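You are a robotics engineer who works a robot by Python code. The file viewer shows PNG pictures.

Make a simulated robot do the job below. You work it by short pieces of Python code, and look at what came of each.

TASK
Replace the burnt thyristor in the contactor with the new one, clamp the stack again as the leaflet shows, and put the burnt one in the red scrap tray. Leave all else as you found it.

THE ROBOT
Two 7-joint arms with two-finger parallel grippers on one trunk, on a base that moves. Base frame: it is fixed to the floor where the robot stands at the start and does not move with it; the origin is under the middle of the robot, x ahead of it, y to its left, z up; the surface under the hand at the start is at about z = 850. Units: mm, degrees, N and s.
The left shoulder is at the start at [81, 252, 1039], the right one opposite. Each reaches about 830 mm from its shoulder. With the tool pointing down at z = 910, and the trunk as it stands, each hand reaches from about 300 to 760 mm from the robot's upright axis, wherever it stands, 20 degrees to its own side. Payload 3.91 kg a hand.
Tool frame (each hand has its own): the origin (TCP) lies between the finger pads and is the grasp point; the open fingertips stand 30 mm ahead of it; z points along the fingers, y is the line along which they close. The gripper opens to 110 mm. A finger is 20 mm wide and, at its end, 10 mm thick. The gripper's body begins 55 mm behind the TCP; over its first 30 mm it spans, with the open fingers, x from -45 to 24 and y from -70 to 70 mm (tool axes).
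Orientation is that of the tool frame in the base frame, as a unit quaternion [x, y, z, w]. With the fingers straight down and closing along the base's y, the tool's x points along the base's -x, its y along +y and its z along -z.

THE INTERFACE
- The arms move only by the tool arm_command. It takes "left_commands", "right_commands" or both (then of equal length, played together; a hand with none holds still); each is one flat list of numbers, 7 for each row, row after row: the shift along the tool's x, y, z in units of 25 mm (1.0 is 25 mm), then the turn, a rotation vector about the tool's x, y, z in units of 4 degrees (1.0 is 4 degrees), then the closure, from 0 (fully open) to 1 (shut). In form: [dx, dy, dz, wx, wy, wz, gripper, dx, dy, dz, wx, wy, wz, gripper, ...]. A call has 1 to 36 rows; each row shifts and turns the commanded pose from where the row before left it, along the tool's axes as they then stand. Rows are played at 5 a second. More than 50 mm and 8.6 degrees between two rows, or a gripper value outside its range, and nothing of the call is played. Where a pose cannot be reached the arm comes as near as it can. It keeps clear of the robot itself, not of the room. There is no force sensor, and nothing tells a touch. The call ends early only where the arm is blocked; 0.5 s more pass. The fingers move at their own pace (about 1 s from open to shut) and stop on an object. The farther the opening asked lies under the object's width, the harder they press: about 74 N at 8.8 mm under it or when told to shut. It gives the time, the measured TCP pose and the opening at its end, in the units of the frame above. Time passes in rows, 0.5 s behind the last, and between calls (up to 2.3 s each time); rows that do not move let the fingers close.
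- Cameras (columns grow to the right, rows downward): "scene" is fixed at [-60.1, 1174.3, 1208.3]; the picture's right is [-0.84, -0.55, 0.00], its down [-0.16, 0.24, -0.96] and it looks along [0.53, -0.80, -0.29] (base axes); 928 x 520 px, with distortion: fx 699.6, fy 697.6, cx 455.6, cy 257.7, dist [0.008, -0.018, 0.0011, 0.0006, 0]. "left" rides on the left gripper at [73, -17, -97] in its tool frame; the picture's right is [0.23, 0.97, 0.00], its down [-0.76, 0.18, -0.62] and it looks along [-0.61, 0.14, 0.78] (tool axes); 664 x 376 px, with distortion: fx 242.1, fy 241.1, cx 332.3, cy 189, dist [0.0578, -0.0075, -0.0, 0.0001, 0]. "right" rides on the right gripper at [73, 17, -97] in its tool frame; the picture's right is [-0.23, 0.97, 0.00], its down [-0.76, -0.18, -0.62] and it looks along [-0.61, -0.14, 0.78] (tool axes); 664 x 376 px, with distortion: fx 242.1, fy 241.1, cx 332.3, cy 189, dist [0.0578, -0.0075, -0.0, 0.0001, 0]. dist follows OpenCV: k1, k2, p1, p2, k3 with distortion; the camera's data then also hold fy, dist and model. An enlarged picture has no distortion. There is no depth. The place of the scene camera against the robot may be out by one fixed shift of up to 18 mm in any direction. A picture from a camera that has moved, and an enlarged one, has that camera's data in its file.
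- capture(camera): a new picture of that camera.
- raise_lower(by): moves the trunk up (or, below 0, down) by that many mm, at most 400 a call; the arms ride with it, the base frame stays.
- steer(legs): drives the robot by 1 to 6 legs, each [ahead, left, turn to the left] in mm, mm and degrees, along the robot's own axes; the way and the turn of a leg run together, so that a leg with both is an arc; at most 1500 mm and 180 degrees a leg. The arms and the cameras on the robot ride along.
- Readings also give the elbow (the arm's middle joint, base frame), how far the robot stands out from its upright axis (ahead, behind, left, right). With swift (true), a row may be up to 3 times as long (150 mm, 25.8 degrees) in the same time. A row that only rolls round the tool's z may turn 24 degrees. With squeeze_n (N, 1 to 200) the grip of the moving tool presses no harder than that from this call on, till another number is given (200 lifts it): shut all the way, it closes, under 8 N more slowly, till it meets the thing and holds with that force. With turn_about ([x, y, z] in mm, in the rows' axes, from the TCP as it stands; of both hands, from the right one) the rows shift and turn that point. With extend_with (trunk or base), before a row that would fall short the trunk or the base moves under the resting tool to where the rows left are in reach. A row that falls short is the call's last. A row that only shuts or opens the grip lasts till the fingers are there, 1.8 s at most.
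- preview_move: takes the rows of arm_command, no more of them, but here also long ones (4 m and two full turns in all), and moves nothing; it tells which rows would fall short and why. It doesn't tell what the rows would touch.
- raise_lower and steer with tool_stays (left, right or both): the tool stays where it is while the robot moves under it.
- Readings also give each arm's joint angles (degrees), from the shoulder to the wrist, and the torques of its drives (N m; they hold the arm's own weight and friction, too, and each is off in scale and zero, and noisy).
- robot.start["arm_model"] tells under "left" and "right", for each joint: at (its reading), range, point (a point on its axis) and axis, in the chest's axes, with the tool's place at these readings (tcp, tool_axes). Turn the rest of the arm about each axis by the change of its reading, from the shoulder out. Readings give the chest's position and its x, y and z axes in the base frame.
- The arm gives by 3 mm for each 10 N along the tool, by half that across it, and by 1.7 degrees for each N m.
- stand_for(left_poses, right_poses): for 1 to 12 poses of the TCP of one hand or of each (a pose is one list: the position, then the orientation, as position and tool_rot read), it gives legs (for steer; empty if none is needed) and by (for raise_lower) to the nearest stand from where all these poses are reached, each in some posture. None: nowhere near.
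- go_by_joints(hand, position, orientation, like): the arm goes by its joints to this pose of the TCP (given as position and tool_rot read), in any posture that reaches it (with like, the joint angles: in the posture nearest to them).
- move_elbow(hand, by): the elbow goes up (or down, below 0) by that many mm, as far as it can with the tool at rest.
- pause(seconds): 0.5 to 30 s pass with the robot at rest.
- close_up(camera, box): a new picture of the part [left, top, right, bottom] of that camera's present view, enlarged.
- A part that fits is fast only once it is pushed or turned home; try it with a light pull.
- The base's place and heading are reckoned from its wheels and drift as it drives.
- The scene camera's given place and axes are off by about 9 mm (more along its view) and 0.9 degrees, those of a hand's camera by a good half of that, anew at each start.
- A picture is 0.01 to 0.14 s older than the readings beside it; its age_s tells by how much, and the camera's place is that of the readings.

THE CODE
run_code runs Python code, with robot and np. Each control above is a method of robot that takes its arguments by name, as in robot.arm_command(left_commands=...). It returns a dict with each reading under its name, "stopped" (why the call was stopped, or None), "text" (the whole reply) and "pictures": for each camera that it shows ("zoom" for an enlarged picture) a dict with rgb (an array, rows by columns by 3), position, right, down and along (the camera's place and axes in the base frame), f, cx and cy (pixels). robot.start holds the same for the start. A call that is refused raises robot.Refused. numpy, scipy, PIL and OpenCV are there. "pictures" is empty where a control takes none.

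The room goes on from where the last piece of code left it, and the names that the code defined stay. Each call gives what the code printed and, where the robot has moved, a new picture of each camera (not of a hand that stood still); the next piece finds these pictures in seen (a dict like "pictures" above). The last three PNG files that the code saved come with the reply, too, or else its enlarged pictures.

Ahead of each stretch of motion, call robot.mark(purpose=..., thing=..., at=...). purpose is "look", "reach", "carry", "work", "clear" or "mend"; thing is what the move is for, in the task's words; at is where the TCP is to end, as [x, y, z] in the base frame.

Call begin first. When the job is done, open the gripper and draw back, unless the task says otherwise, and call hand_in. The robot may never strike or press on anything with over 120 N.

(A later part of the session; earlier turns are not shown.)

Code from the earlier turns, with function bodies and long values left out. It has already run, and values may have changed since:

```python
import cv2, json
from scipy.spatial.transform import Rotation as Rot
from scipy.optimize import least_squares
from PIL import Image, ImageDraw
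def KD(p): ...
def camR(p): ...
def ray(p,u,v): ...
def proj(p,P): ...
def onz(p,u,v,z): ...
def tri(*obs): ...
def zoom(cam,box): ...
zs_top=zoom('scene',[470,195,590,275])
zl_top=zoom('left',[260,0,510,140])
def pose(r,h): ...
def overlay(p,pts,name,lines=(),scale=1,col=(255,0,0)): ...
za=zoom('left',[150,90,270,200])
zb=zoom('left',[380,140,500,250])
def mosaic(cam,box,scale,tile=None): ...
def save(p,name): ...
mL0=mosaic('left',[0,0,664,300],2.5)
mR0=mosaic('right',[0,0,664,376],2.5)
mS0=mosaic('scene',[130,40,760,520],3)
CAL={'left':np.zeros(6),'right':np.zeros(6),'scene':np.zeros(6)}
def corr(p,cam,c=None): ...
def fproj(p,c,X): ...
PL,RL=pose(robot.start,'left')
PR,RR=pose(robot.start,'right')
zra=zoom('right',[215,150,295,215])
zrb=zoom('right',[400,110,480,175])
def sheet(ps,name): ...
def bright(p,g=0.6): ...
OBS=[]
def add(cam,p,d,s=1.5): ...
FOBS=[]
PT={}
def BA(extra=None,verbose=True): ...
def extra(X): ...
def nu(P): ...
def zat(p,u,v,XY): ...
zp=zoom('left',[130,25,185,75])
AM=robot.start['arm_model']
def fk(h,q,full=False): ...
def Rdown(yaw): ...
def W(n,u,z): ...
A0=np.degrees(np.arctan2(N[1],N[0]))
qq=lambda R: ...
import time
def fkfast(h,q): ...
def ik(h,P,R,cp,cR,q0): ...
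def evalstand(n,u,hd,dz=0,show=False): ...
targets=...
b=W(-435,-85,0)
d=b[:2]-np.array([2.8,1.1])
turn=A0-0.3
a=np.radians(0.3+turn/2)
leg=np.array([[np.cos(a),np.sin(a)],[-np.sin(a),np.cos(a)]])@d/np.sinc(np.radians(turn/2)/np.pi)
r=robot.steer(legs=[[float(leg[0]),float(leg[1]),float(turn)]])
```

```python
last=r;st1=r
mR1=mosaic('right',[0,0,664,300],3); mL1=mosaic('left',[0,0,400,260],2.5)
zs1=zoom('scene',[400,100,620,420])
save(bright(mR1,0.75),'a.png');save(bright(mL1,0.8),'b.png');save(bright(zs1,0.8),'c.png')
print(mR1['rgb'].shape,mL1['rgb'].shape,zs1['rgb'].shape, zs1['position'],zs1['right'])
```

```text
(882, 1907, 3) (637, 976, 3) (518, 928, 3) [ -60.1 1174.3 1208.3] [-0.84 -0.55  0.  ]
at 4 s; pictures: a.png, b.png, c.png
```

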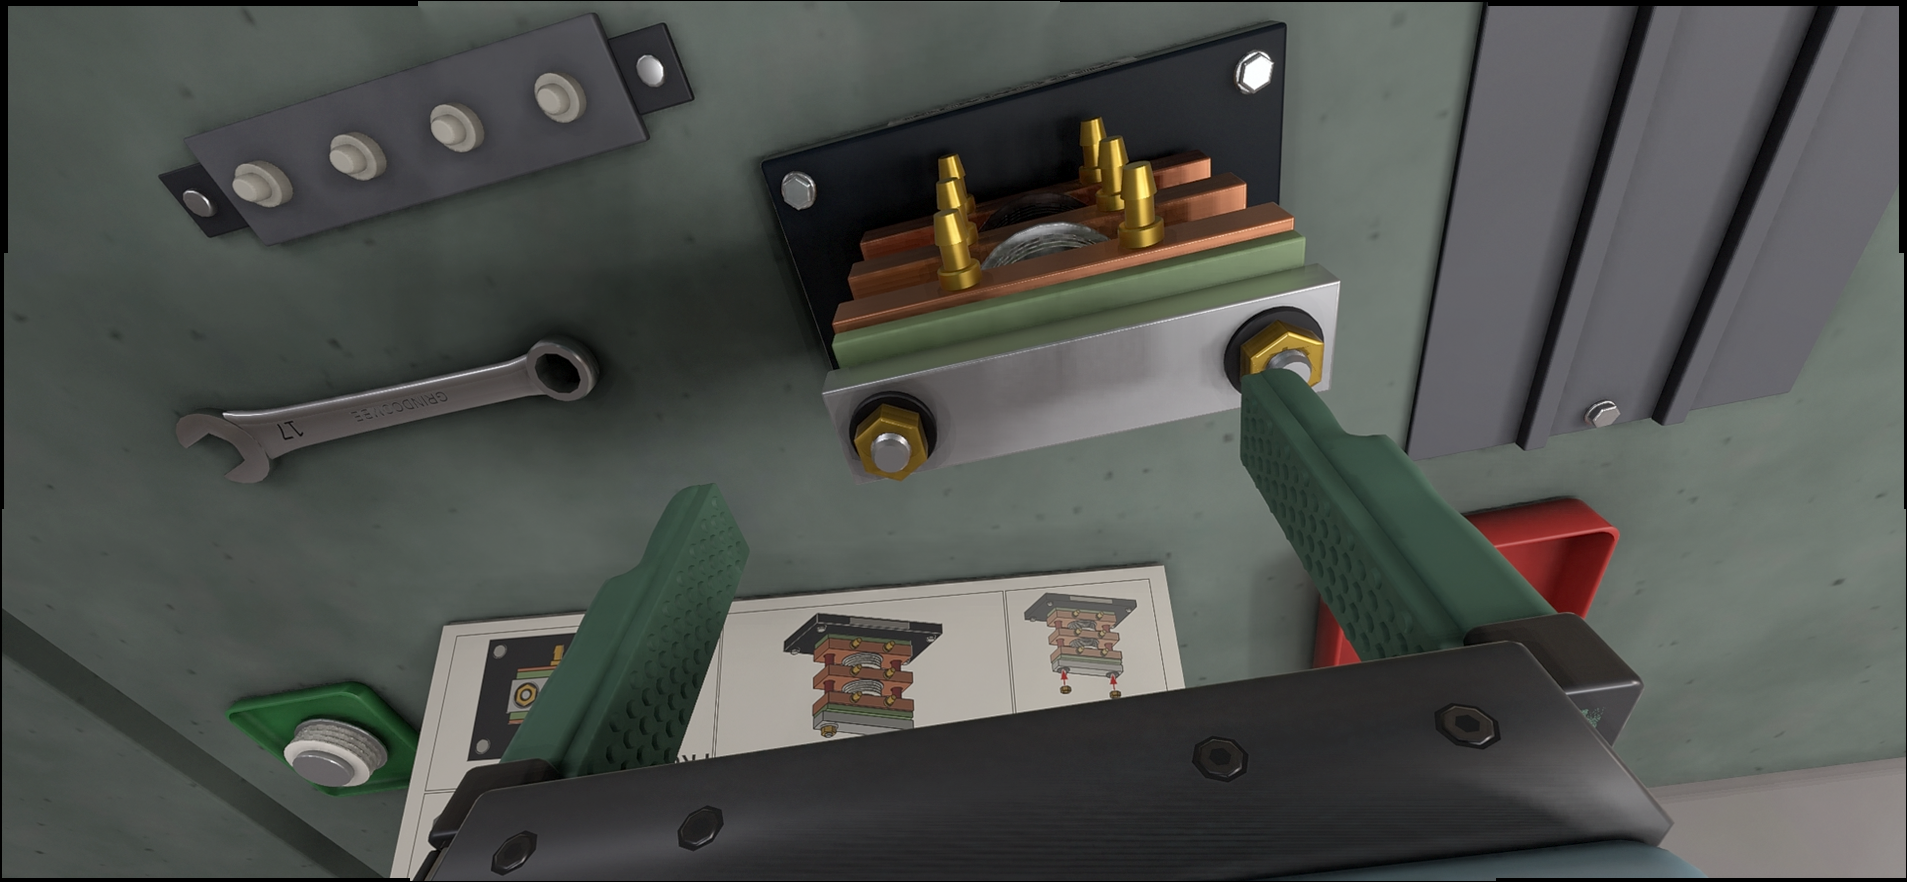

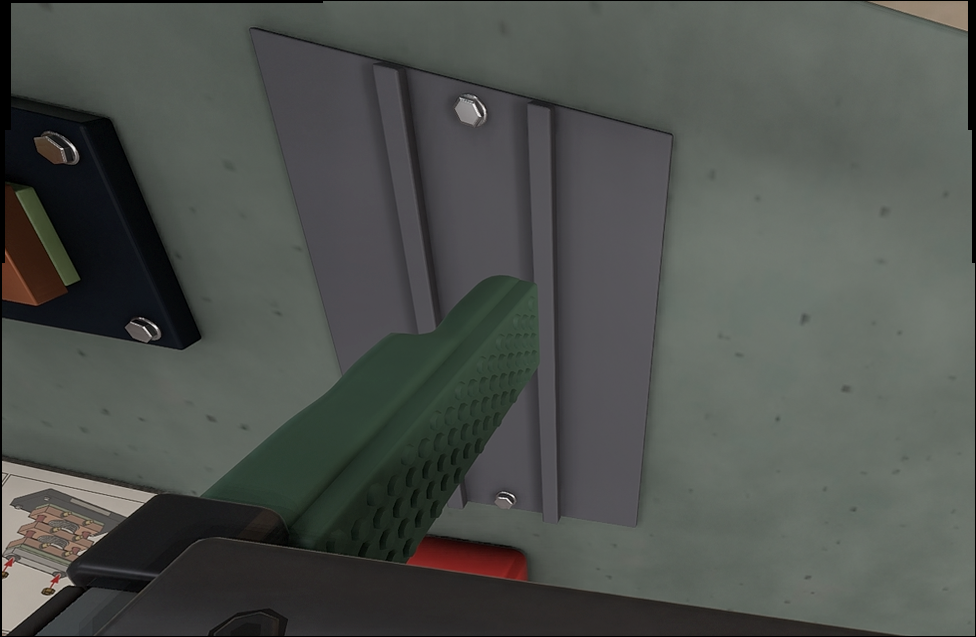

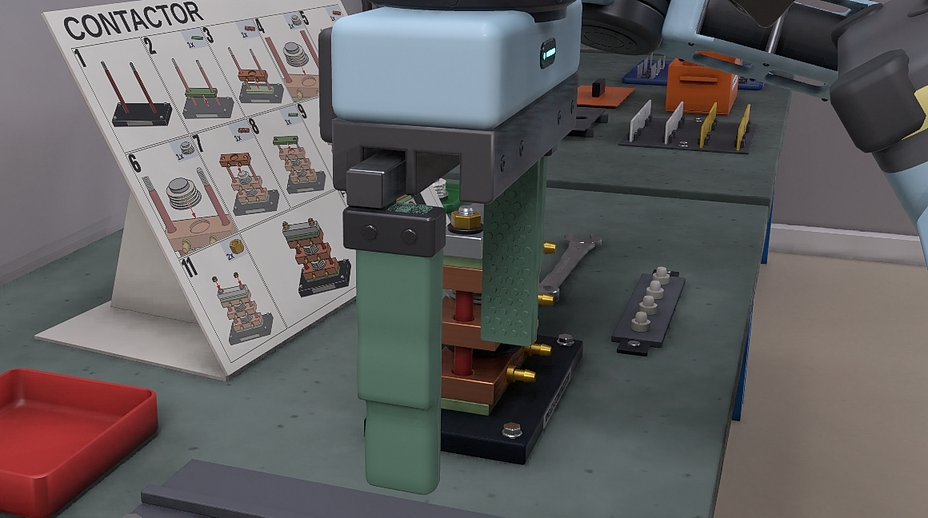

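```python
from scipy.sparse import lil_matrix
# pose groups: pictures taken at one resting pose share a pose error
GRP={}  # id(pic)->group name
def grp(name,*ps):
    for p in ps:p['grp']=name
grp('L0',mL0,za,zb,zl_top,zp);grp('R0',mR0,zra,zrb);grp('R1',mR1);grp('L1',mL1)
GP={'L0':(PL,RL,0),'R0':(PR,RR,0),'L1':pose(st1,'left')+(1,),'R1':pose(st1,'right')+(1,)}
GE={}; FR=np.zeros(3)
OBS[:]=[o for o in OBS if not(o[0]=='scene' and o[2]=='lf1')]
add('scene',mS0,dict(peg1=(1472,764),peg2=(1487,734),peg3=(1499,706),peg4=(1511,680),pbolt1=(1459,818),nbolt=(1265,1302),bFL=(999,937),restNR=(1361,1170),cu2NL=(1202,789),cu1NL=(1199,892),baseNR=(1364,815),
   railAf=(546,1088),railBf=(434,1188)))
add('right',mR1,dict(rodR=(890,453),barNL=(1340,282),barNR=(823,394),barFL=(1331,390),grNL=(1305,237),grNR=(833,344),cuNL=(1294,219),cuNR=(833,325),cu2NL=(1246,182),cu1NL=(1211,158),bNR=(797,190),bNL=(1256,73),
   rbolt=(1604,414),restFR=(1409,459),restFL=(1790,391),lf0=(1149,578),lf1=(1003,591),faBR=(499,651),faTR=(482,746),nutB=(526,694),newtop=(320,768),peg1=(550,99),peg2=(445,129),peg3=(343,158),peg4=(245,186),pbolt1=(650,70),baseNR=(762,162)))
add('left',mL1,dict(nbolt=(467,110),rbolt=(504,499),bNL=(48,147),bFL=(138,330),restNR=(251,30),restFL=(637,526)))
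add('left',mL0,dict(cu2NL=(1100,80),cu1NL=(1058,69)))
FOBS[:]=[f[:9]+(('L0' if f[2] is PL else 'R0'),) for f in FOBS]
for sx,sy,u,v in [(-1,-1,482,338),(1,-1,531,346),(1,1,439,485)]:FOBS.append(('scene',zs1,*pose(st1,'left'),110,(sx,sy),u,v,1.5,'L1'))
def rv(v):return Rot.from_rotvec(np.radians(v)).as_matrix()
def gT(g,e,fr):
    # maps 'as read' coordinates of group g to map coordinates: X=A@x+b
    P_,R_,f=GP[g][:3];A=rv(e[3:]);b=P_+e[:3]-A@P_
    if f==0:
        Z=rv([0,0,fr[2]]);c=np.array([300,500,0.]);A,b=Z@A,Z@(b-c)+c+np.array([fr[0],fr[1],0])
    return A,b
def full(p,cam):
    q=corr(p,cam)
    if cam!='scene' and p.get('grp') in GP:
        A,b=gT(p['grp'],GE.get(p['grp'],np.zeros(6)),FR);q['position']=A@q['position']+b
        for k in('right','down','along'):q[k]=A@q[k]
    return q
def BA(extra=None,verbose=True,sp=0.6,sr=0.1):
    global FR,FP
    cnt={}
    for o in OBS:cnt[o[2]]=cnt.get(o[2],0)+1
    names=[n for n in cnt if cnt[n]>1];ix={n:i for i,n in enumerate(names)}
    X0=[PT[n] if n in PT else tri(*[(full(o[1],o[0]),o[3],o[4]) for o in OBS if o[2]==n])[0] for n in names]
    cams=['left','right','scene'];gs=list(GP);n0=24+6*len(gs)
    byp={}
    for o in OBS:
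        if o[2] in ix:byp.setdefault(id(o[1]),[]).append(o)
    PK=[(L[0][0],L[0][1],camR(L[0][1]),np.array([ix[o[2]] for o in L]),np.array([o[3:5] for o in L],float),np.array([o[5] for o in L])[:,None],[o[2] for o in L]) for L in byp.values()]
    FR0=[camR(f[1]) for f in FOBS]
    def pr(p,R0,c,Rc,X):
        Q=(X-np.array(p['position'])-R0.T@c[:3])@(Rc@R0).T
        return np.c_[p['f']*Q[:,0]/Q[:,2]+p['cx'],p['f']*Q[:,1]/Q[:,2]+p['cy']]
    def res(x,show=False):
        C={c:x[6*i:6*i+6] for i,c in enumerate(cams)};RC={c:rv(C[c][3:]) for c in cams};fp=x[18:21];fr=x[21:24];E={g:x[24+6*i:30+6*i] for i,g in enumerate(gs)};X=x[n0:].reshape(-1,3);r=[]
        T={g:gT(g,E[g],fr) for g in gs}
        for cam,p,R0,ii,uv,s,nm in PK:
            Y=X[ii]
            if cam!='scene':A,b=T[p['grp']];Y=(Y-b)@A
            e=pr(p,R0,C[cam],RC[cam],Y)-uv;r.append((e/s).ravel())
            if show:
                for k in np.where(np.abs(e/s).max(1)>1.8)[0]:print('  ',cam,p.get('grp'),nm[k],e[k])
        for (cam,p,P_,R_,g,(sx,sy),u,v,s,gn),R0 in zip(FOBS,FR0):
            Y=P_+R_@np.array([sx*(10+fp[0]),sy*(g/2+fp[1]),30+fp[2]])
            if cam=='scene':A,b=T[gn];Y=A@Y+b
            e=pr(p,R0,C[cam],RC[cam],Y[None])[0]-(u,v);r.append(e/s)
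            if show and np.abs(e/s).max()>1.8:print('  ',cam,gn,'finger',sx,sy,e)
        for c in cams:
            k=(4,0.4) if c!='scene' else (10,0.7);r+=[C[c][:3]/k[0],C[c][3:]/k[1]]
        r+=[fp/np.array([0.3,0.5,0.5]),fr/np.array([8,8,0.8])]
        for g in gs:
            k=GP[g][3] if len(GP[g])>3 else (sp,sr);r+=[E[g][:3]/k[0],E[g][3:]/k[1]]
        if extra:r.append(np.array(extra({n:X[ix[n]] for n in names})))
        return np.concatenate(r)
    x0=np.r_[CAL['left'],CAL['right'],CAL['scene'],FP,FR,np.ravel([GE.get(g,np.zeros(6)) for g in gs]),np.ravel(X0)]
    s=least_squares(res,x0,loss='soft_l1',f_scale=2,x_scale='jac',max_nfev=25)
    for i,c in enumerate(cams):CAL[c]=s.x[6*i:6*i+6]
    FP=s.x[18:21];FR=s.x[21:24]
    for i,g in enumerate(gs):GE[g]=s.x[24+6*i:30+6*i]
    for n in names:PT[n]=s.x[n0:].reshape(-1,3)[ix[n]]
    if verbose:
        res(s.x,True);print('cost',s.cost,'n',len(s.fun),'finger',FP,'frame',FR);print(CAL);print(GE)
FP=np.zeros(3)
def extra(X):
    r=[]
    for a,b in [('rodL','rodR'),('barNL','barFL'),('barNL','barNR'),('grNL','grNR'),('cuNL','cuNR'),('restFR','restFL'),('restFR','restNR'),('lf0','lf1'),('lf0','lf2'),('peg1','peg2'),('peg1','peg3'),('peg1','peg4'),('bNL','bNR'),('bNL','bFL'),('rbolt','nbolt')]:
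        if a in X and b in X:r.append((X[a][2]-X[b][2])/0.15)
    return r
t=time.time();BA(extra);print(time.time()-t)
for n in PT:print(n,PT[n],nu(PT[n]))
print(np.linalg.norm(PT['rodL']-PT['rodR']))
```

```text
   right R1 rodR [0.19 3.18]
cost 32.360498222523084 n 279 finger [-0.15  0.77 -0.06] frame [-1.39  4.43 -0.23]
{'left': array([ 1.36, -1.36,  6.05,  0.16, -0.41,  0.07]), 'right': array([ -3.94,  -3.7 , -10.91,   0.05,  -0.35,   0.19]), 'scene': array([-14.6 ,  11.23,   9.83,   0.56,   0.03,  -0.4 ])}
{'L0': array([-0.02, -0.02,  0.21,  0.03,  0.03,  0.01]), 'R0': array([ 0.01,  0.04, -0.03,  0.01,  0.02, -0.02]), 'L1': array([ 0.26,  0.08,  0.07, -0.05, -0.06,  0.  ]), 'R1': array([-0.3 , -0.11, -0.21, -0.01, -0.04,  0.08])}
5.139173269271851
rodL [ 292.65  559.29 1004.07] [  -0.07   54.48 1004.07]
rodR [ 313.51  461.66 1004.04] [  -0.8   -45.36 1004.04]
barNL [275.19 570.7  989.41] [-14.65  69.39 989.41]
barFL [303.49 577.28 989.41] [ 14.41  69.69 989.41]
barNR [303.16 443.58 989.38] [-14.8  -60.78 989.38]
grNL [269.06 566.4  974.21] [-21.56  66.51 974.21]
grNR [295.68 445.18 974.24] [-21.76 -57.6  974.24]
cuNL [266.39 565.18 968.05] [-24.44  65.89 968.05]
cuNR [292.52 444.92 968.03] [-24.9  -57.16 968.03]
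rbolt [382.15 782.15 860.31] [135.48 252.73 860.31]
restFR [408.52 702.95 854.9 ] [144.11 169.7  854.9 ]
restFL [373.08 867.08 854.87] [144.98 337.6  854.87]
lf0 [477.44 583.13 863.96] [185.51  37.81 863.96]
lf1 [485.29 503.75 863.96] [176.02 -41.38 863.96]
lf2 [502.02 344.67 863.96] [ 157.98 -200.33  863.96]
faTL [536.05 318.81 919.22] [ 185.62 -232.92  919.22]
faBL [508.21 314.69 874.24] [ 157.54 -230.93  874.24]
faBR [519.5  213.48 873.15] [ 146.69 -332.19  873.15]
nutA [524.89 297.   896.17] [ 170.01 -251.81  896.17]
nutB [530.71 235.24 895.71] [ 162.35 -313.37  895.71]
newtop [621.74  58.86 880.45] [ 213.1  -505.25  880.45]
bNR [279.3  420.61 871.35] [-43.06 -78.04 871.35]
bNL [244.48 581.31 871.35] [-42.34  86.38 871.35]
faTR [545.96 216.03 919.13] [ 173.08 -335.41  919.13]
peg1 [249.63 339.17 870.47] [ -89.63 -151.15  870.47]
peg2 [258.14 298.78 870.47] [ -90.06 -192.42  870.47]
peg3 [266.98 257.89 870.47] [ -90.26 -234.26  870.47]
peg4 [275.77 216.83 870.47] [ -90.55 -276.25  870.47]
pbolt1 [242.64 371.48 857.55] [ -89.48 -118.09  857.55]
nbolt [158.1  733.5  860.32] [-93.79 253.64 860.32]
bFL [328.31 599.83 871.34] [ 43.52  86.35 871.34]
restNR [166.9  650.39 854.91] [-103.15  170.59  854.91]
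cu2NL [266.17 565.05 929.32] [-24.68  65.82 929.32]
cu1NL [266.74 565.4  890.46] [-24.04  66.03 890.46]
baseNR [270.77 407.75 865.23] [-54.17 -88.75 865.23]
99.83795992328061
at 4 s; pictures: none, as the robot has not moved
```

```python
C0=(PT['rodL']+PT['rodR'])/2;A0=12.25
N=np.array([np.cos(np.radians(A0)),np.sin(np.radians(A0)),0]);U=np.array([-N[1],N[0],0])
def ortho(p,cam,n0,n1,u0,u1,z,s,g=0.7,grid=10,marks=(),polys=()):
    """top view: n up, u to the left; s px per mm"""
    q=full(p,cam);H,Wd=int((n1-n0)*s),int((u1-u0)*s)
    jj,ii=np.meshgrid(np.arange(Wd),np.arange(H));n=n1-ii/s;u=u1-jj/s
    X=np.array([C0[0],C0[1],z])+n[...,None]*N+u[...,None]*U
    Q=(X-q['position'])@camR(q).T
    mx=(q['f']*Q[...,0]/Q[...,2]+q['cx']).astype(np.float32);my=(q['f']*Q[...,1]/Q[...,2]+q['cy']).astype(np.float32)
    im=Image.fromarray((255*(cv2.remap(q['rgb'],mx,my,cv2.INTER_CUBIC)/255.)**g).astype(np.uint8));d=ImageDraw.Draw(im)
    if grid:
        for n in np.arange(np.ceil(n0/grid)*grid,n1,grid):
            y=(n1-n)*s;d.line([0,y,6,y],fill=(255,255,0));d.text((8,y-5),'%g'%n,fill=(255,255,0))
            for u in np.arange(np.ceil(u0/grid)*grid,u1,grid):x=(u1-u)*s;d.ellipse([x-1,y-1,x+1,y+1],fill=(255,255,0))
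        for u in np.arange(np.ceil(u0/grid)*grid,u1,grid):x=(u1-u)*s;d.line([x,0,x,6],fill=(255,255,0));d.text((x-8,8),'%g'%u,fill=(255,255,0))
    for n,u in marks:x,y=(u1-u)*s,(n1-n)*s;d.line([x-5,y,x+5,y],fill=(255,0,0));d.line([x,y-5,x,y+5],fill=(255,0,0))
    for L in polys:d.line([((u1-u)*s,(n1-n)*s) for n,u in L],fill=(0,255,255))
    return im
def row(ims):
    o=Image.new('RGB',(sum(i.width for i in ims),max(i.height for i in ims)));x=0
    for i in ims:o.paste(i,(x,0));x+=i.width
    return o
mSp=mosaic('right',[45,100,230,175],6);mN=mosaic('right',[280,95,480,175],6);grp('R1',mSp,mN)
sheet([ortho(mSp,'right',-25,35,-425,-185,857,6),ortho(mR0,'right',-25,35,-425,-185,857,6),ortho(mL0,'left',-25,35,-425,-185,857,6)],'a.png')
sheet([ortho(mN,'right',-18,18,-68,68,1000,11),ortho(zl_top,'left',-18,18,-68,68,1000,11)],'b.png')
save(bright(mN),'c.png')
```

```text
at 4 s; pictures: a.png, b.png, c.png
```

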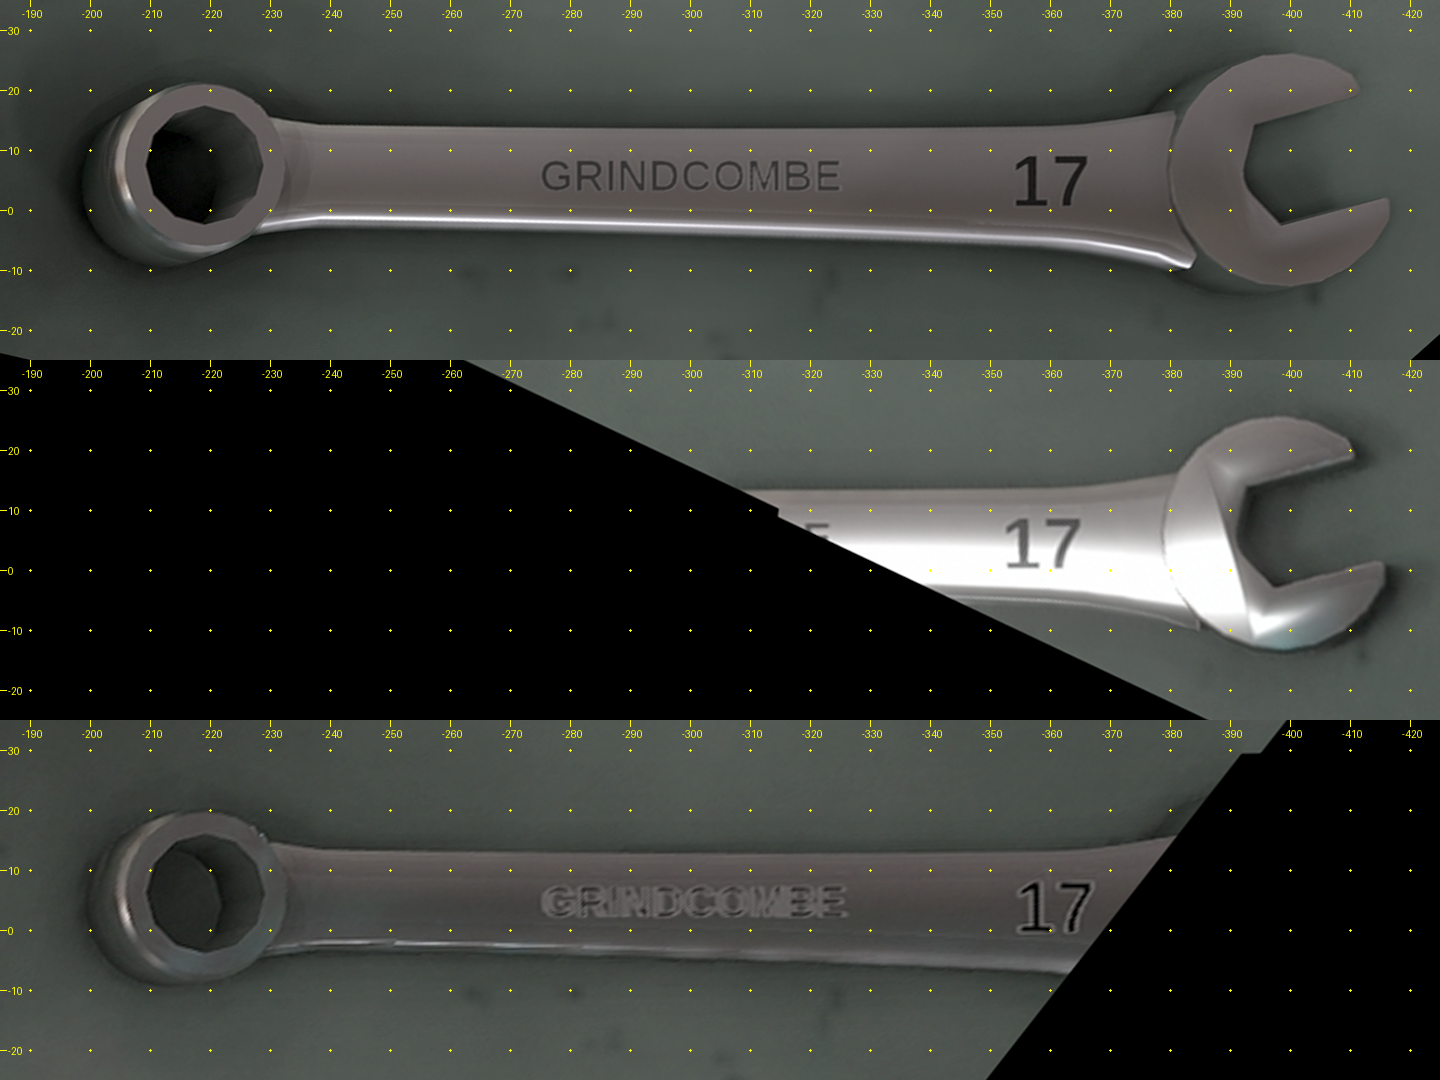

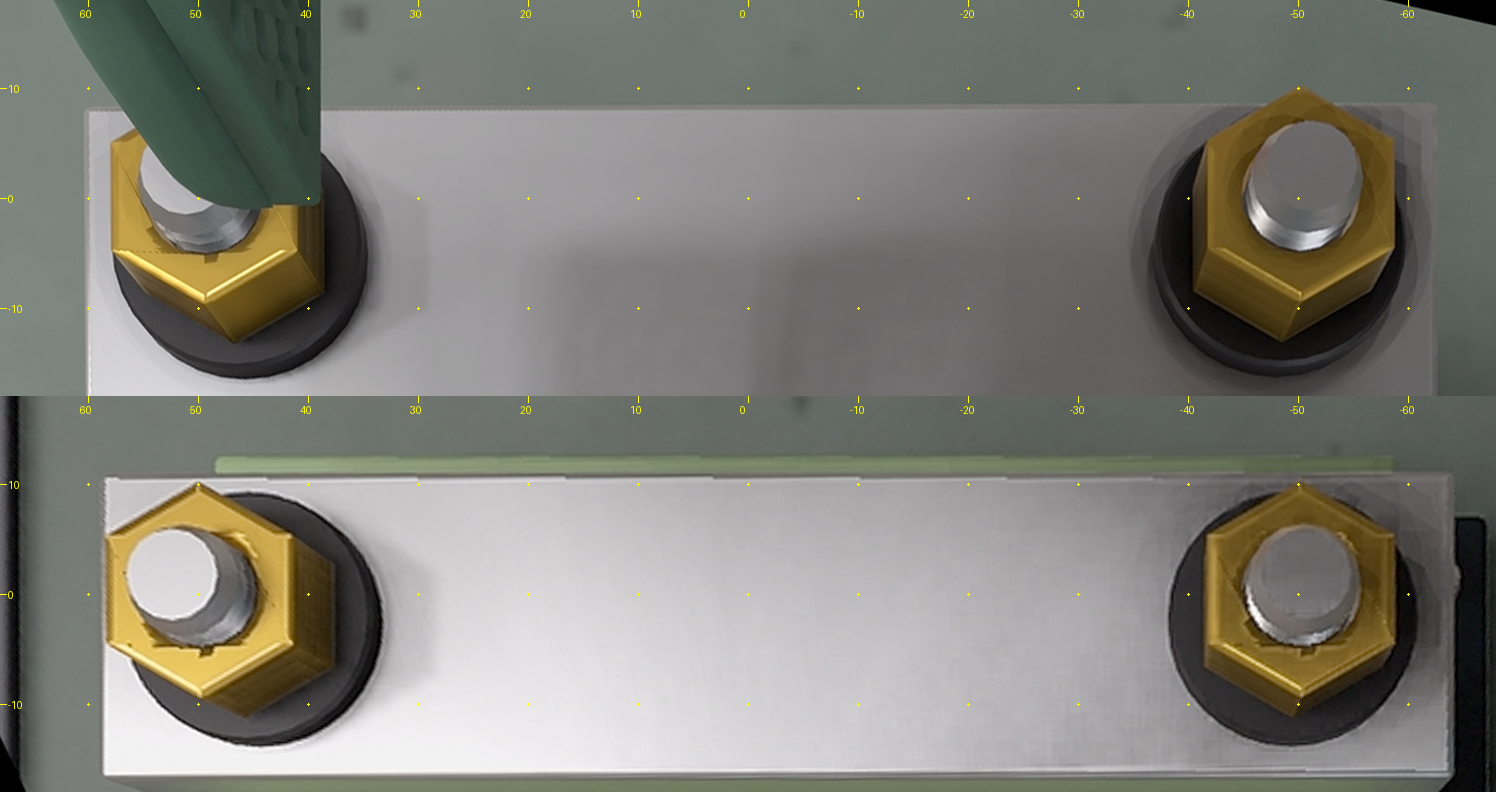

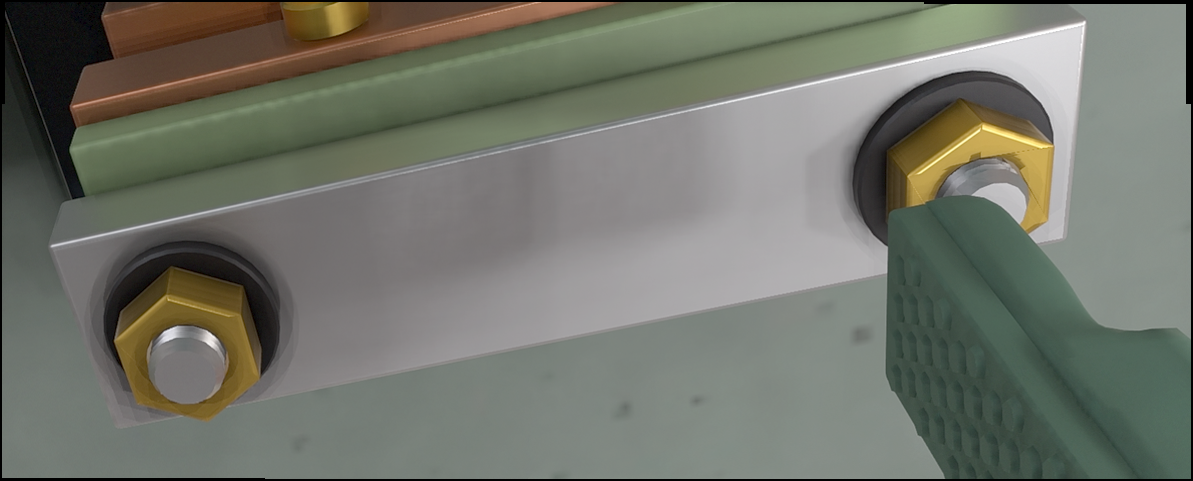

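```python
cp1=np.array(st1['chest position']);cR1=np.array(st1['chest axes']).T
def Rt(yaw,tx=0,ty=0): return Rdown(yaw)@Rot.from_euler('xy',[tx,ty],degrees=True).as_matrix()
def ikf(h,P,R,q0,ez=None,cp=None,cR=None):
    cp=cp1 if cp is None else cp;cR=cR1 if cR is None else cR
    rg=np.array(AM[h]['range']);Pc=cR.T@(P-cp);Rc=cR.T@R
    def f(q):
        p,r,pts,_=fkfast(h,q);e=(cp+cR@pts[3])[2]
        return np.r_[p-Pc,300*Rot.from_matrix(r.T@Rc).as_rotvec(),0 if ez is None else 0.1*(e-ez),0.002*(q-q0)]
    s=least_squares(f,np.clip(q0,rg[:,0]+3,rg[:,1]-3),bounds=(rg[:,0]+2,rg[:,1]-2),max_nfev=60)
    return s.x,np.linalg.norm(s.fun[:6])
def armpts(h,q):
    p,r,pts,_=fkfast(h,q);return cp1+np.array([pts[1],pts[3],pts[5],p])@cR1.T
def segd(a,b,c,d):
    t=np.linspace(0,1,40)[:,None];A=a+(b-a)*t;B=c+(d-c)*np.linspace(0,1,120)[:,None]
    return np.min(np.linalg.norm(A[:,None]-B[None],axis=2))
sp=full(mS0,'scene')['position'];print(nu(sp),[nu(x) for x in armpts('left',st1['left_joint angles'])])
for (n,u,z,ty) in [(90,230,1000,-25),(90,230,950,-25),(110,230,960,0),(120,200,1040,-35),(100,200,1150,-10),(60,220,1200,0),(140,260,980,-20)]:
  for ez in (900,1300):
    q,e=ikf('left',W(n,u,z),Rt(A0-90,0,ty),np.array([135,50,-95,90,100,-90,0.]),ez)
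    A=armpts('left',q)
    print((n,u,z,ty),q.round(0),round(e,1),'elbow',nu(A[1]).round(0),'wrist',nu(A[2]).round(0),[round(min(segd(A[i],A[i+1],sp,W(*t)) for i in range(3))) for t in [(0,50,1010),(0,0,890),(-90,-200,870)]])
```

```text
[-198.24  725.31 1194.69] [array([-355.69,  165.43, 1038.85]), array([-391.87,  464.17, 1184.08]), array([-100.12,  389.29, 1251.41]), array([-100.03,  389.32, 1061.42])]
(90, 230, 1000, -25) [ 104.   51.  -36.   92.   99. -113.  -47.] 1.1 elbow [-136.  411.  986.] wrist [  89.  310. 1171.] [57, 30, 71]
(90, 230, 1000, -25) [ 168.   56. -130.   92.  136.  -77.  -65.] 1.0 elbow [-194.  427. 1170.] wrist [  91.  310. 1172.] [64, 103, 78]
(90, 230, 950, -25) [  93.   49.  -28.   95.   93. -113.  -49.] 0.5 elbow [-144.  405.  943.] wrist [  90.  310. 1122.] [82, 51, 99]
(90, 230, 950, -25) [ 168.   55. -138.   95.  137.  -69.  -69.] 1.1 elbow [-191.  426. 1168.] wrist [  91.  310. 1122.] [49, 92, 74]
(110, 230, 960, 0) [ 118.   49.  -63.   94.   87. -113.  -47.] 1.7 elbow [-119.  401. 1029.] wrist [ 109.  231. 1149.] [42, 12, 34]
(110, 230, 960, 0) [ 168.   43. -137.   93.  121.  -77.  -56.] 0.7 elbow [-156.  376. 1204.] wrist [ 111.  230. 1150.] [98, 145, 114]
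(120, 200, 1040, -35) [ 107.   43.  -31.   83.  101. -113.  -46.] 1.3 elbow [-103.  379.  992.] wrist [ 119.  309. 1195.] [63, 34, 51]
(120, 200, 1040, -35) [ 168.   49. -132.   82.  151.  -76.  -72.] 0.8 elbow [-173.  402. 1189.] wrist [ 121.  309. 1196.] [87, 126, 100]
(100, 200, 1150, -10) [ 154.   43.  -85.   75.  115. -113.  -49.] 3.8 elbow [-128.  369. 1174.] wrist [  98.  234. 1334.] [79, 120, 88]
(100, 200, 1150, -10) [ 168.   41. -110.   73.  127. -104.  -56.] 0.4 elbow [-155.  361. 1221.] wrist [ 100.  233. 1337.] [132, 168, 129]
(60, 220, 1200, 0) [ 168.   44.  -99.   79.  119. -113.  -50.] 29.6 elbow [-165.  373. 1218.] wrist [  57.  221. 1369.] [130, 164, 127]
(60, 220, 1200, 0) [ 168.   43.  -99.   79.  119. -113.  -50.] 29.5 elbow [-164.  372. 1219.] wrist [  58.  220. 1370.] [131, 165, 128]
(140, 260, 980, -20) [ 110.   48.  -44.   79.   91. -113.  -59.] 1.4 elbow [-118.  397. 1002.] wrist [ 139.  325. 1157.] [68, 34, 52]
(140, 260, 980, -20) [ 168.   44. -144.   78.  144.  -75.  -78.] 0.9 elbow [-159.  385. 1197.] wrist [ 141.  325. 1158.] [88, 132, 108]
at 4 s; pictures: none, as the robot has not moved
```

```python
fs=full(zs_top,'scene')
def hexp(n,u,z,af=17,ang=0):return np.array([W(n+af/np.sqrt(3)*np.cos(np.radians(ang+60*k)),u+af/np.sqrt(3)*np.sin(np.radians(ang+60*k)),z) for k in range(7)])
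def circ(n,u,z,r):return np.array([W(n+r*np.cos(a),u+r*np.sin(a),z) for a in np.linspace(0,2*np.pi,49)])
print('nutL top',zat(fs,355,253,W(-4.9,58.5,0)),'nutL bot',zat(fs,355,301,W(-4.9,58.5,0)),'nutR top',zat(fs,514,111,W(-4.9,-41.5,0)),'bot',zat(fs,514,155,W(-4.9,-41.5,0)))
print('bar bottom',zat(fs,403,420,PT['barNL']),'bar top',zat(fs,403,338,PT['barNL']))
overlay(fs,[],'a.png',lines=[hexp(0,50,1000),hexp(0,50,991.8),hexp(0,-50,1000),circ(0,50,991.7,11.5),circ(0,50,989.4,11.5),circ(0,-50,991.7,11.5),circ(0,50,1004,3.6)],scale=2)

# pose vector: n,u,z (TCP), yaw (from bench normal), tx, ty, gap
def PR_(v): return W(v[0],v[1],v[2]),Rt(A0+v[3],v[4],v[5])
CMD={'right':np.r_[nu(np.array([300.7,482.5,1060.9])),12.13-A0,0,0,110],'left':np.r_[nu(np.array([123.0,869.6,1061.9])),12.16-A0,0,0,110]}
def rows_of(v0,V):
    out=[];P0,R0=PR_(v0)
    for v in V:
        P1,R1=PR_(v);d=R0.T@(P1-P0);w=np.degrees(Rot.from_matrix(R0.T@R1).as_rotvec())
        d[np.abs(d)<1e-9]=0;w[np.abs(w)<1e-9]=0
        out+=list(d/25)+list(w/4)+[float(np.clip(1-v[6]/110,0,1))];P0,R0=P1,R1
    return [float(x) for x in out]
def plan(v0,wps,win=0.5):
    """wps: (pose, speed mm/s[, turn deg/s]) or ('wait',s); corners are rounded over win seconds"""
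    ts=[0];vs=[np.array(v0,float)]
    for w in wps:
        if isinstance(w[0],str):ts.append(ts[-1]+w[1]);vs.append(vs[-1]);continue
        v=np.array(w[0],float);d=v-vs[-1];wm=w[2] if len(w)>2 else 40
        ts.append(ts[-1]+max(np.linalg.norm(d[:3])/w[1],np.linalg.norm(d[3:6])/wm,abs(d[6])/110,0.02));vs.append(v)
    ts=np.array(ts);vs=np.array(vs);n=int(np.ceil((ts[-1]+win)/0.2-1e-6));k=(ts[-1]+win)/(n*0.2)
    out=[]
    for i in range(1,n+1):
        tt=i*0.2*k-np.linspace(0,win,21);out.append([np.interp(tt,ts,vs[:,j]).mean() for j in range(7)])
    out=np.array(out);out[-1]=vs[-1];return out
LOG=[]
def rd(r,h):
    P_,R_=pose(r,h);Pc,Rc=PR_(CMD[h]);e=np.degrees(Rot.from_matrix(R_@Rc.T).as_rotvec())
    return np.r_[nu(P_)-CMD[h][:3],e@N,e@U,e[2]]
def rep(r,h):
    print(f"t={r['time_s']} {h} cmd",CMD[h],'err',rd(r,h),'gap',r[h+'_finger_gap'],'\n    q',r[h+'_joint angles'],'tau',r[h+'_joint torques'],'chest z',r['chest position'][2])
def play(quiet=False,**kw):
    global last
    H={h:np.array(kw.pop(h)) for h in('left','right') if h in kw};n=max(len(V) for V in H.values())
    H={h:np.vstack([V]+[V[-1:]]*(n-len(V))) for h,V in H.items()}
    for i in range(0,n,36):
        r=robot.arm_command(**{h+'_commands':rows_of(CMD[h],V[i:i+36]) for h,V in H.items()},**kw);last=r
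        for h,V in H.items():CMD[h]=V[i:i+36][-1].copy();LOG.append((h,CMD[h].copy(),rd(r,h),r[h+'_joint torques'],r[h+'_finger_gap']))
        if r['stopped'] or 'short' in r['text']:print(r['text']);raise RuntimeError('stopped: '+str(r['stopped']))
    if not quiet:
        for h in H:rep(r,h)
    return r
def prev(h,V):
    V=np.array(V);V=V if len(V)<=36 else V[np.linspace(0,len(V)-1,36).round().astype(int)]
    print(robot.preview_move(**{h+'_commands':rows_of(CMD[h],V)})['text'])
def mark(purpose,thing,v): robot.mark(purpose=purpose,thing=thing,at=[round(float(x),1) for x in W(*v[:3])])
print(CMD)
V=plan(CMD['right'],[([0,-50,1042,-60,0,0,32],100)]);print(V)
prev('right',np.vstack([V,[0,-50,1023,-60,0,0,32]]+[[0,-50,1023,-60+60*k,0,0,32] for k in range(1,6)]))
```

```text
nutL top [ 286.36  566.87 1000.71] nutL bot [286.24 566.8  992.78] nutR top [ 307.7   469.18 1000.63] bot [307.49 469.08 992.54]
bar bottom [275.12 570.67 975.82] bar top [275.37 570.8  989.37]
{'right': array([  -8.26,  -26.83, 1060.9 ,   -0.12,    0.  ,    0.  ,  110.  ]), 'left': array([ -99.78,  389.16, 1061.9 ,   -0.09,    0.  ,    0.  ,  110.  ])}
[[  -8.02  -27.5  1060.36   -1.83    0.      0.    107.77]
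 [  -7.37  -29.33 1058.86   -6.58    0.      0.    101.59]
 [  -6.33  -32.24 1056.49  -14.08    0.      0.     91.81]
 [  -5.23  -35.33 1053.97  -22.07    0.      0.     81.41]
 [  -4.13  -38.42 1051.45  -30.06    0.      0.     71.  ]
 [  -3.03  -41.51 1048.93  -38.05    0.      0.     60.59]
 [  -1.93  -44.6  1046.41  -46.04    0.      0.     50.19]
 [  -0.89  -47.5  1044.04  -53.54    0.      0.     40.41]
 [  -0.24  -49.34 1042.54  -58.29    0.      0.     34.23]
 [   0.    -50.   1042.    -60.      0.      0.     32.  ]]
every row is in reach
at 4 s; pictures: scene, a.png
```

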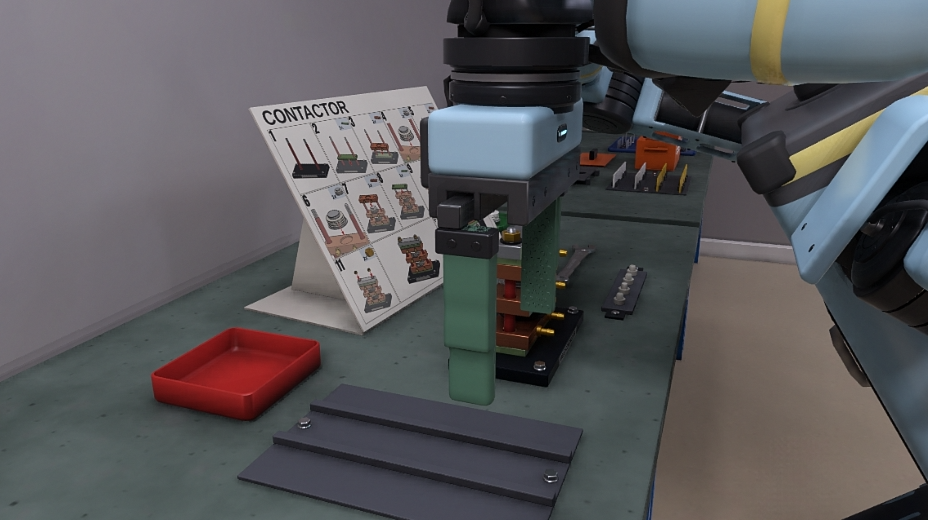

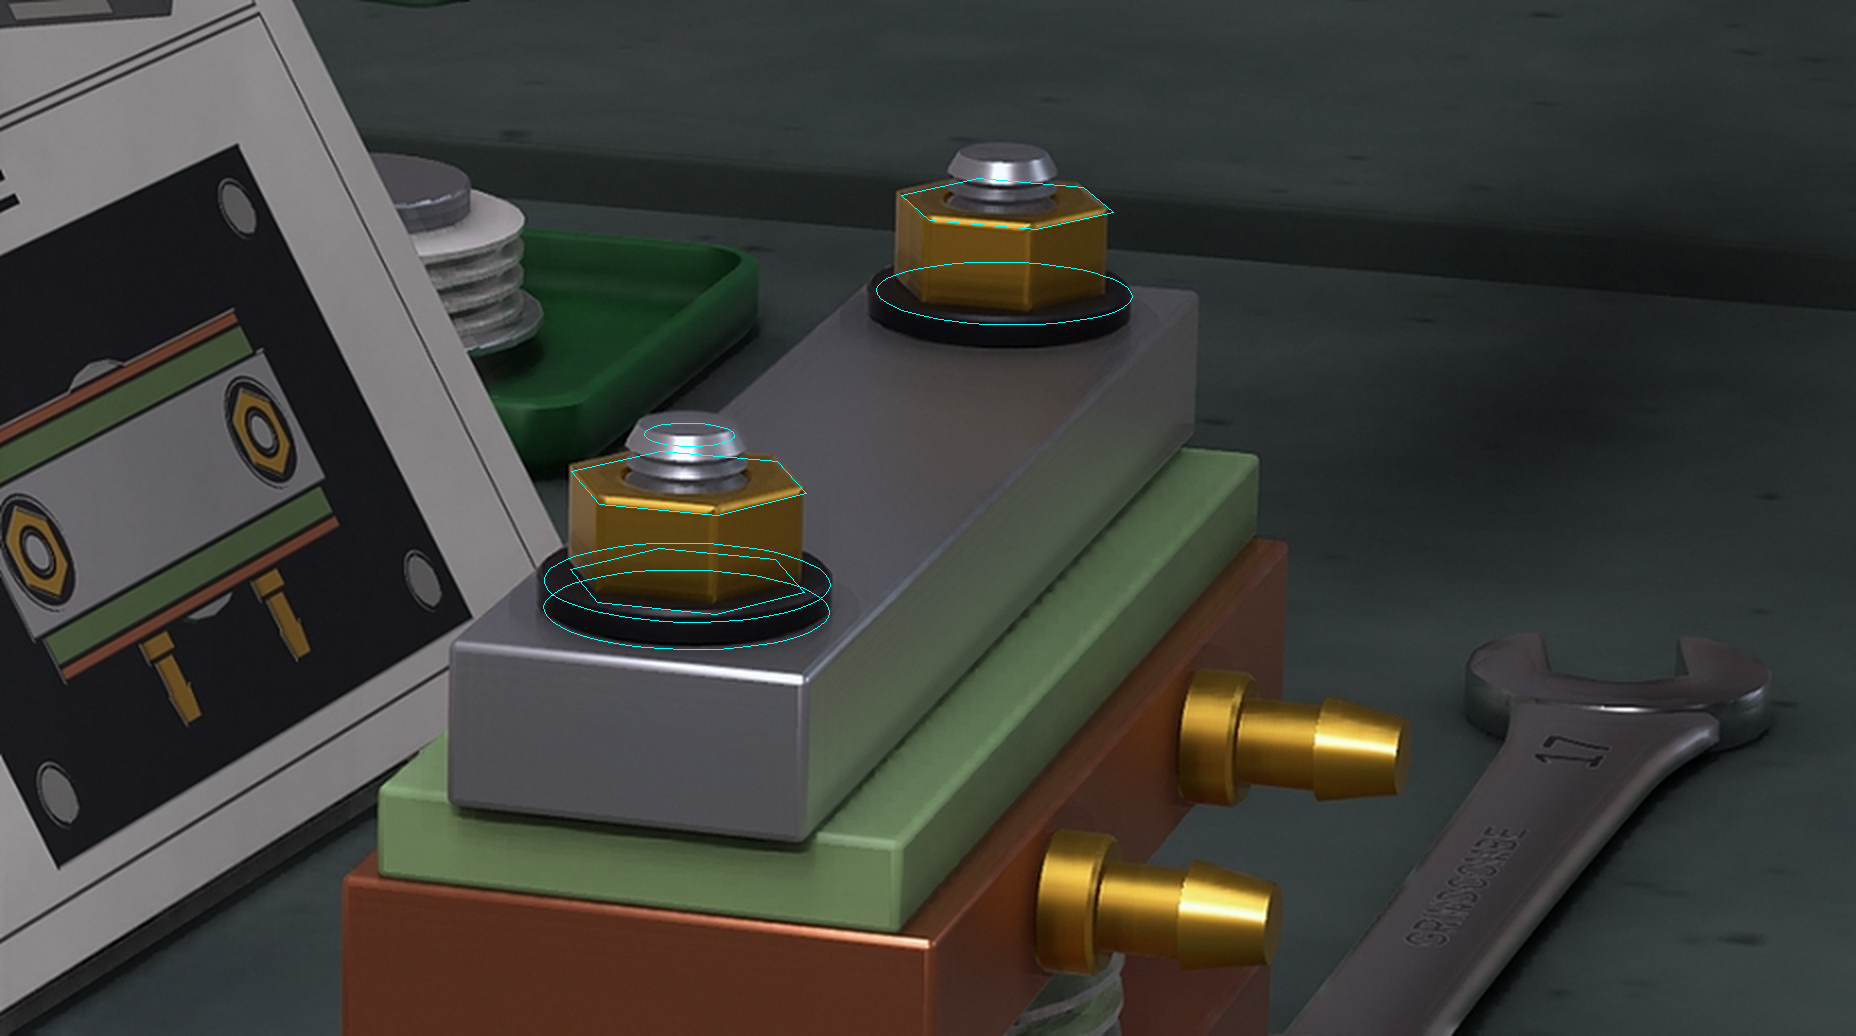

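```python
mark('reach','right nut',[0,-50,1023.5])
r=play(right=V)
def snap(name,cam,box,scale,r=None):
    p=mosaic(cam,box,scale)
    if cam!='scene':
        p['grp']=name
        if name not in GP:GP[name]=pose(last if r is None else r,cam)+(1,)
    return p
mR2=snap('R2','right',[100,0,664,260],3)
save(bright(mR2,0.75),'a.png')
def show(p,cam,name,lines=(),pts=(),scale=1,g=0.7):return overlay(bright(full(p,cam),g),pts,name,lines=lines,scale=scale)
print({n:proj(full(mR2,'right'),PT[n])[0].round(0) for n in PT})
```

```text
t=6.3 right cmd [   0.  -50. 1042.  -60.    0.    0.   32.] err [ 0.14 -0.35  0.4  -0.16 -0.02 -0.15] gap 32.3 
    q [146.4, 6.6, -82.7, 89.0, 112.8, -99.8, 145.8] tau [14.08, 0.93, 9.97, -5.11, -0.01, -0.05, -0.06] chest z 1048.9
{'rodL': array([ 915., -131.]), 'rodR': array([698., 451.]), 'barNL': array([ 848., -297.]), 'barFL': array([1027., -215.]), 'barNR': array([625., 458.]), 'grNL': array([ 783., -263.]), 'grNR': array([606., 411.]), 'cuNL': array([ 762., -255.]), 'cuNR': array([597., 395.]), 'rbolt': array([ 1994., -1262.]), 'restFR': array([1520., -446.]), 'restFL': array([ 3071., -2922.]), 'lf0': array([1265.,  184.]), 'lf1': array([1100.,  377.]), 'lf2': array([887., 629.]), 'faTL': array([930., 759.]), 'faBL': array([865., 680.]), 'faBR': array([779., 777.]), 'nutA': array([876., 739.]), 'nutB': array([819., 796.]), 'newtop': array([778., 923.]), 'bNR': array([562., 316.]), 'bNL': array([ 690., -308.]), 'faTR': array([826., 854.]), 'peg1': array([424., 444.]), 'peg2': array([416., 517.]), 'peg3': array([410., 582.]), 'peg4': array([404., 639.]), 'pbolt1': array([439., 362.]), 'nbolt': array([  693., -2708.]), 'bFL': array([ 994., -167.]), 'restNR': array([  507., -1105.]), 'cu2NL': array([ 745., -210.]), 'cu1NL': array([ 737., -179.]),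 'baseNR': array([531., 328.])}
at 6 s; pictures: scene, right, a.png
```

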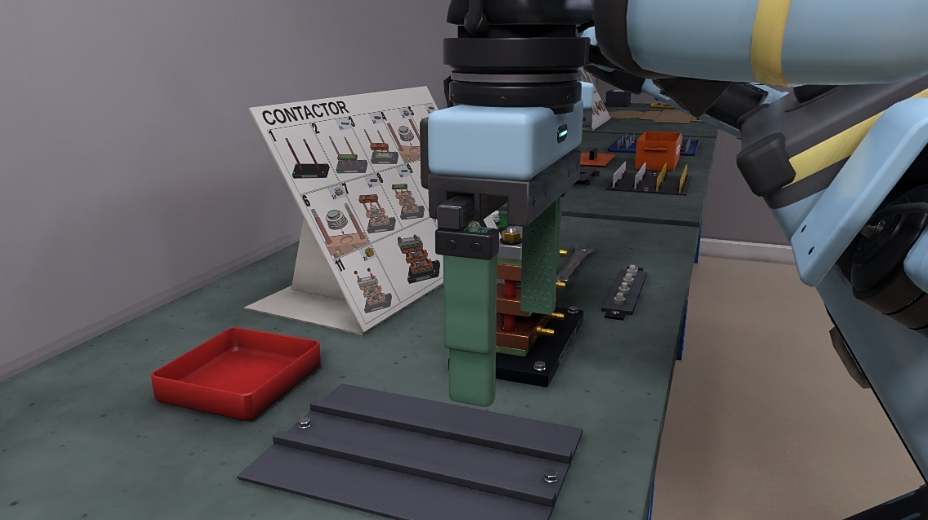

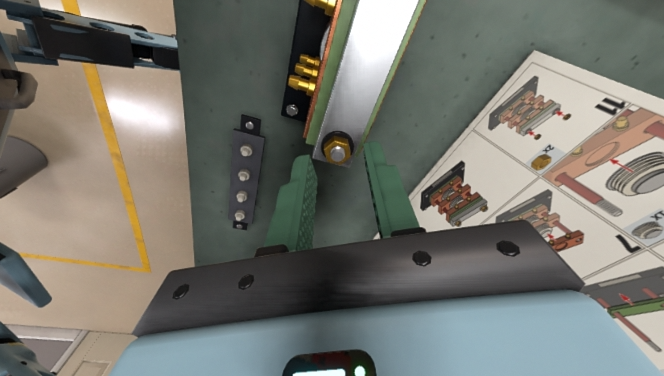

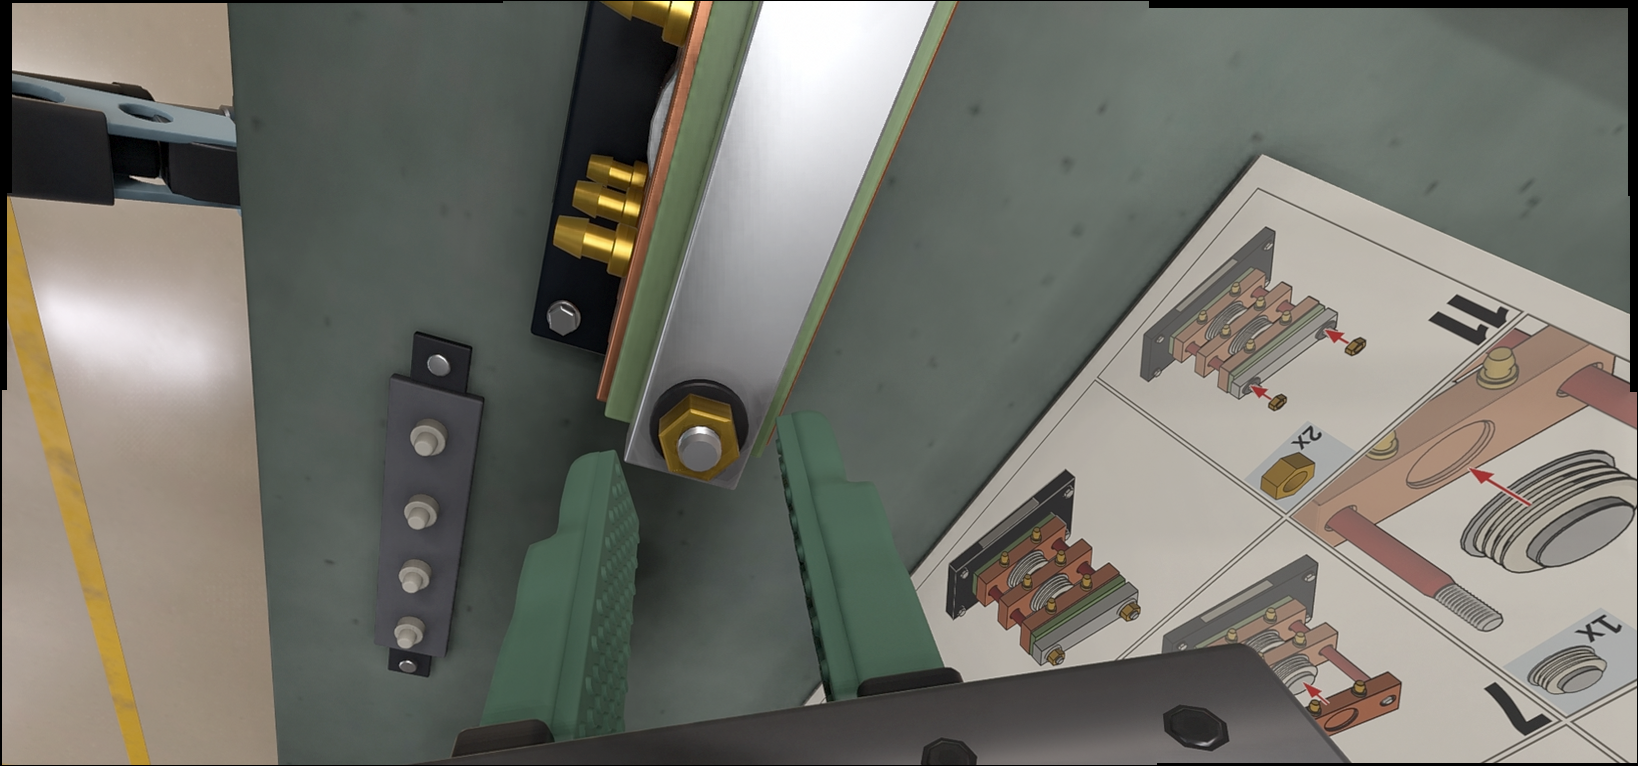

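```python
add('right',mR2,dict(rodR=(701,453),barNR=(625,460),grNR=(606,414),cuNR=(598,398),lf0=(1258,188),lf1=(1098,379),bNR=(563,320),peg1=(425,446),peg2=(417,519),peg3=(411,583),peg4=(405,640),pbolt1=(439,365),baseNR=(532,332)))
P2,R2=pose(last,'right')
for sx,sy,u,v in [(1,-1,615,449),(-1,-1,639,520),(1,1,779,416)]:FOBS.append(('right',mR2,P2,R2,32.3,(sx,sy),u,v,1.5,'R2'))
BA(extra)
for n in ('rodL','rodR','peg1','peg2','peg3','peg4','barNR'):print(n,nu(PT[n]))
def truep(g):
    A,b=gT(g,GE.get(g,np.zeros(6)),FR);return nu(A@GP[g][0]+b)
print(truep('R2'),CMD['right'])
z2=zoom('right',[295,110,385,185]);z2['grp']='R2'
show(z2,'right','a.png',[hexp(0,-50,1000.7),circ(0,-50,992.3,11.7),circ(0,-50,1004.7,3.8)],scale=1.5)
```

```text
right R1 rodR [0.51 3.42]
   right R0 finger 1 1 [4.64 0.78]
   right R2 finger 1 1 [-6.2   0.96]
cost 47.117066613526596 n 317 finger [-0.14  0.89 -0.05] frame [-1.15  3.69 -0.21]
{'left': array([ 1.27, -1.16,  5.8 ,  0.1 , -0.44,  0.07]), 'right': array([ -4.56,  -3.24, -11.44,  -0.05,  -0.44,   0.21]), 'scene': array([-14.5 ,  11.14,   9.77,   0.58,   0.02,  -0.35])}
{'L0': array([0.02, 0.06, 0.08, 0.04, 0.03, 0.02]), 'R0': array([-0.03, -0.04, -0.1 , -0.  ,  0.02, -0.02]), 'L1': array([ 0.17, -0.02,  0.09, -0.06, -0.06,  0.01]), 'R1': array([-0.01, -0.4 , -0.54, -0.05, -0.07,  0.06]), 'R2': array([-0.2 ,  0.4 ,  0.5 ,  0.04,  0.01, -0.02])}
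rodL [   0.21   49.46 1003.84]
rodR [   0.1   -50.61 1003.81]
peg1 [ -88.62 -156.99  870.19]
peg2 [ -88.88 -198.23  870.19]
peg3 [ -88.87 -240.03  870.19]
peg4 [ -88.95 -282.15  870.19]
barNR [-14.15 -66.13 989.27]
[   0.03  -49.92 1042.9 ] [   0.  -50. 1042.  -60.    0.    0.   32.]
at 6 s; pictures: a.png
```

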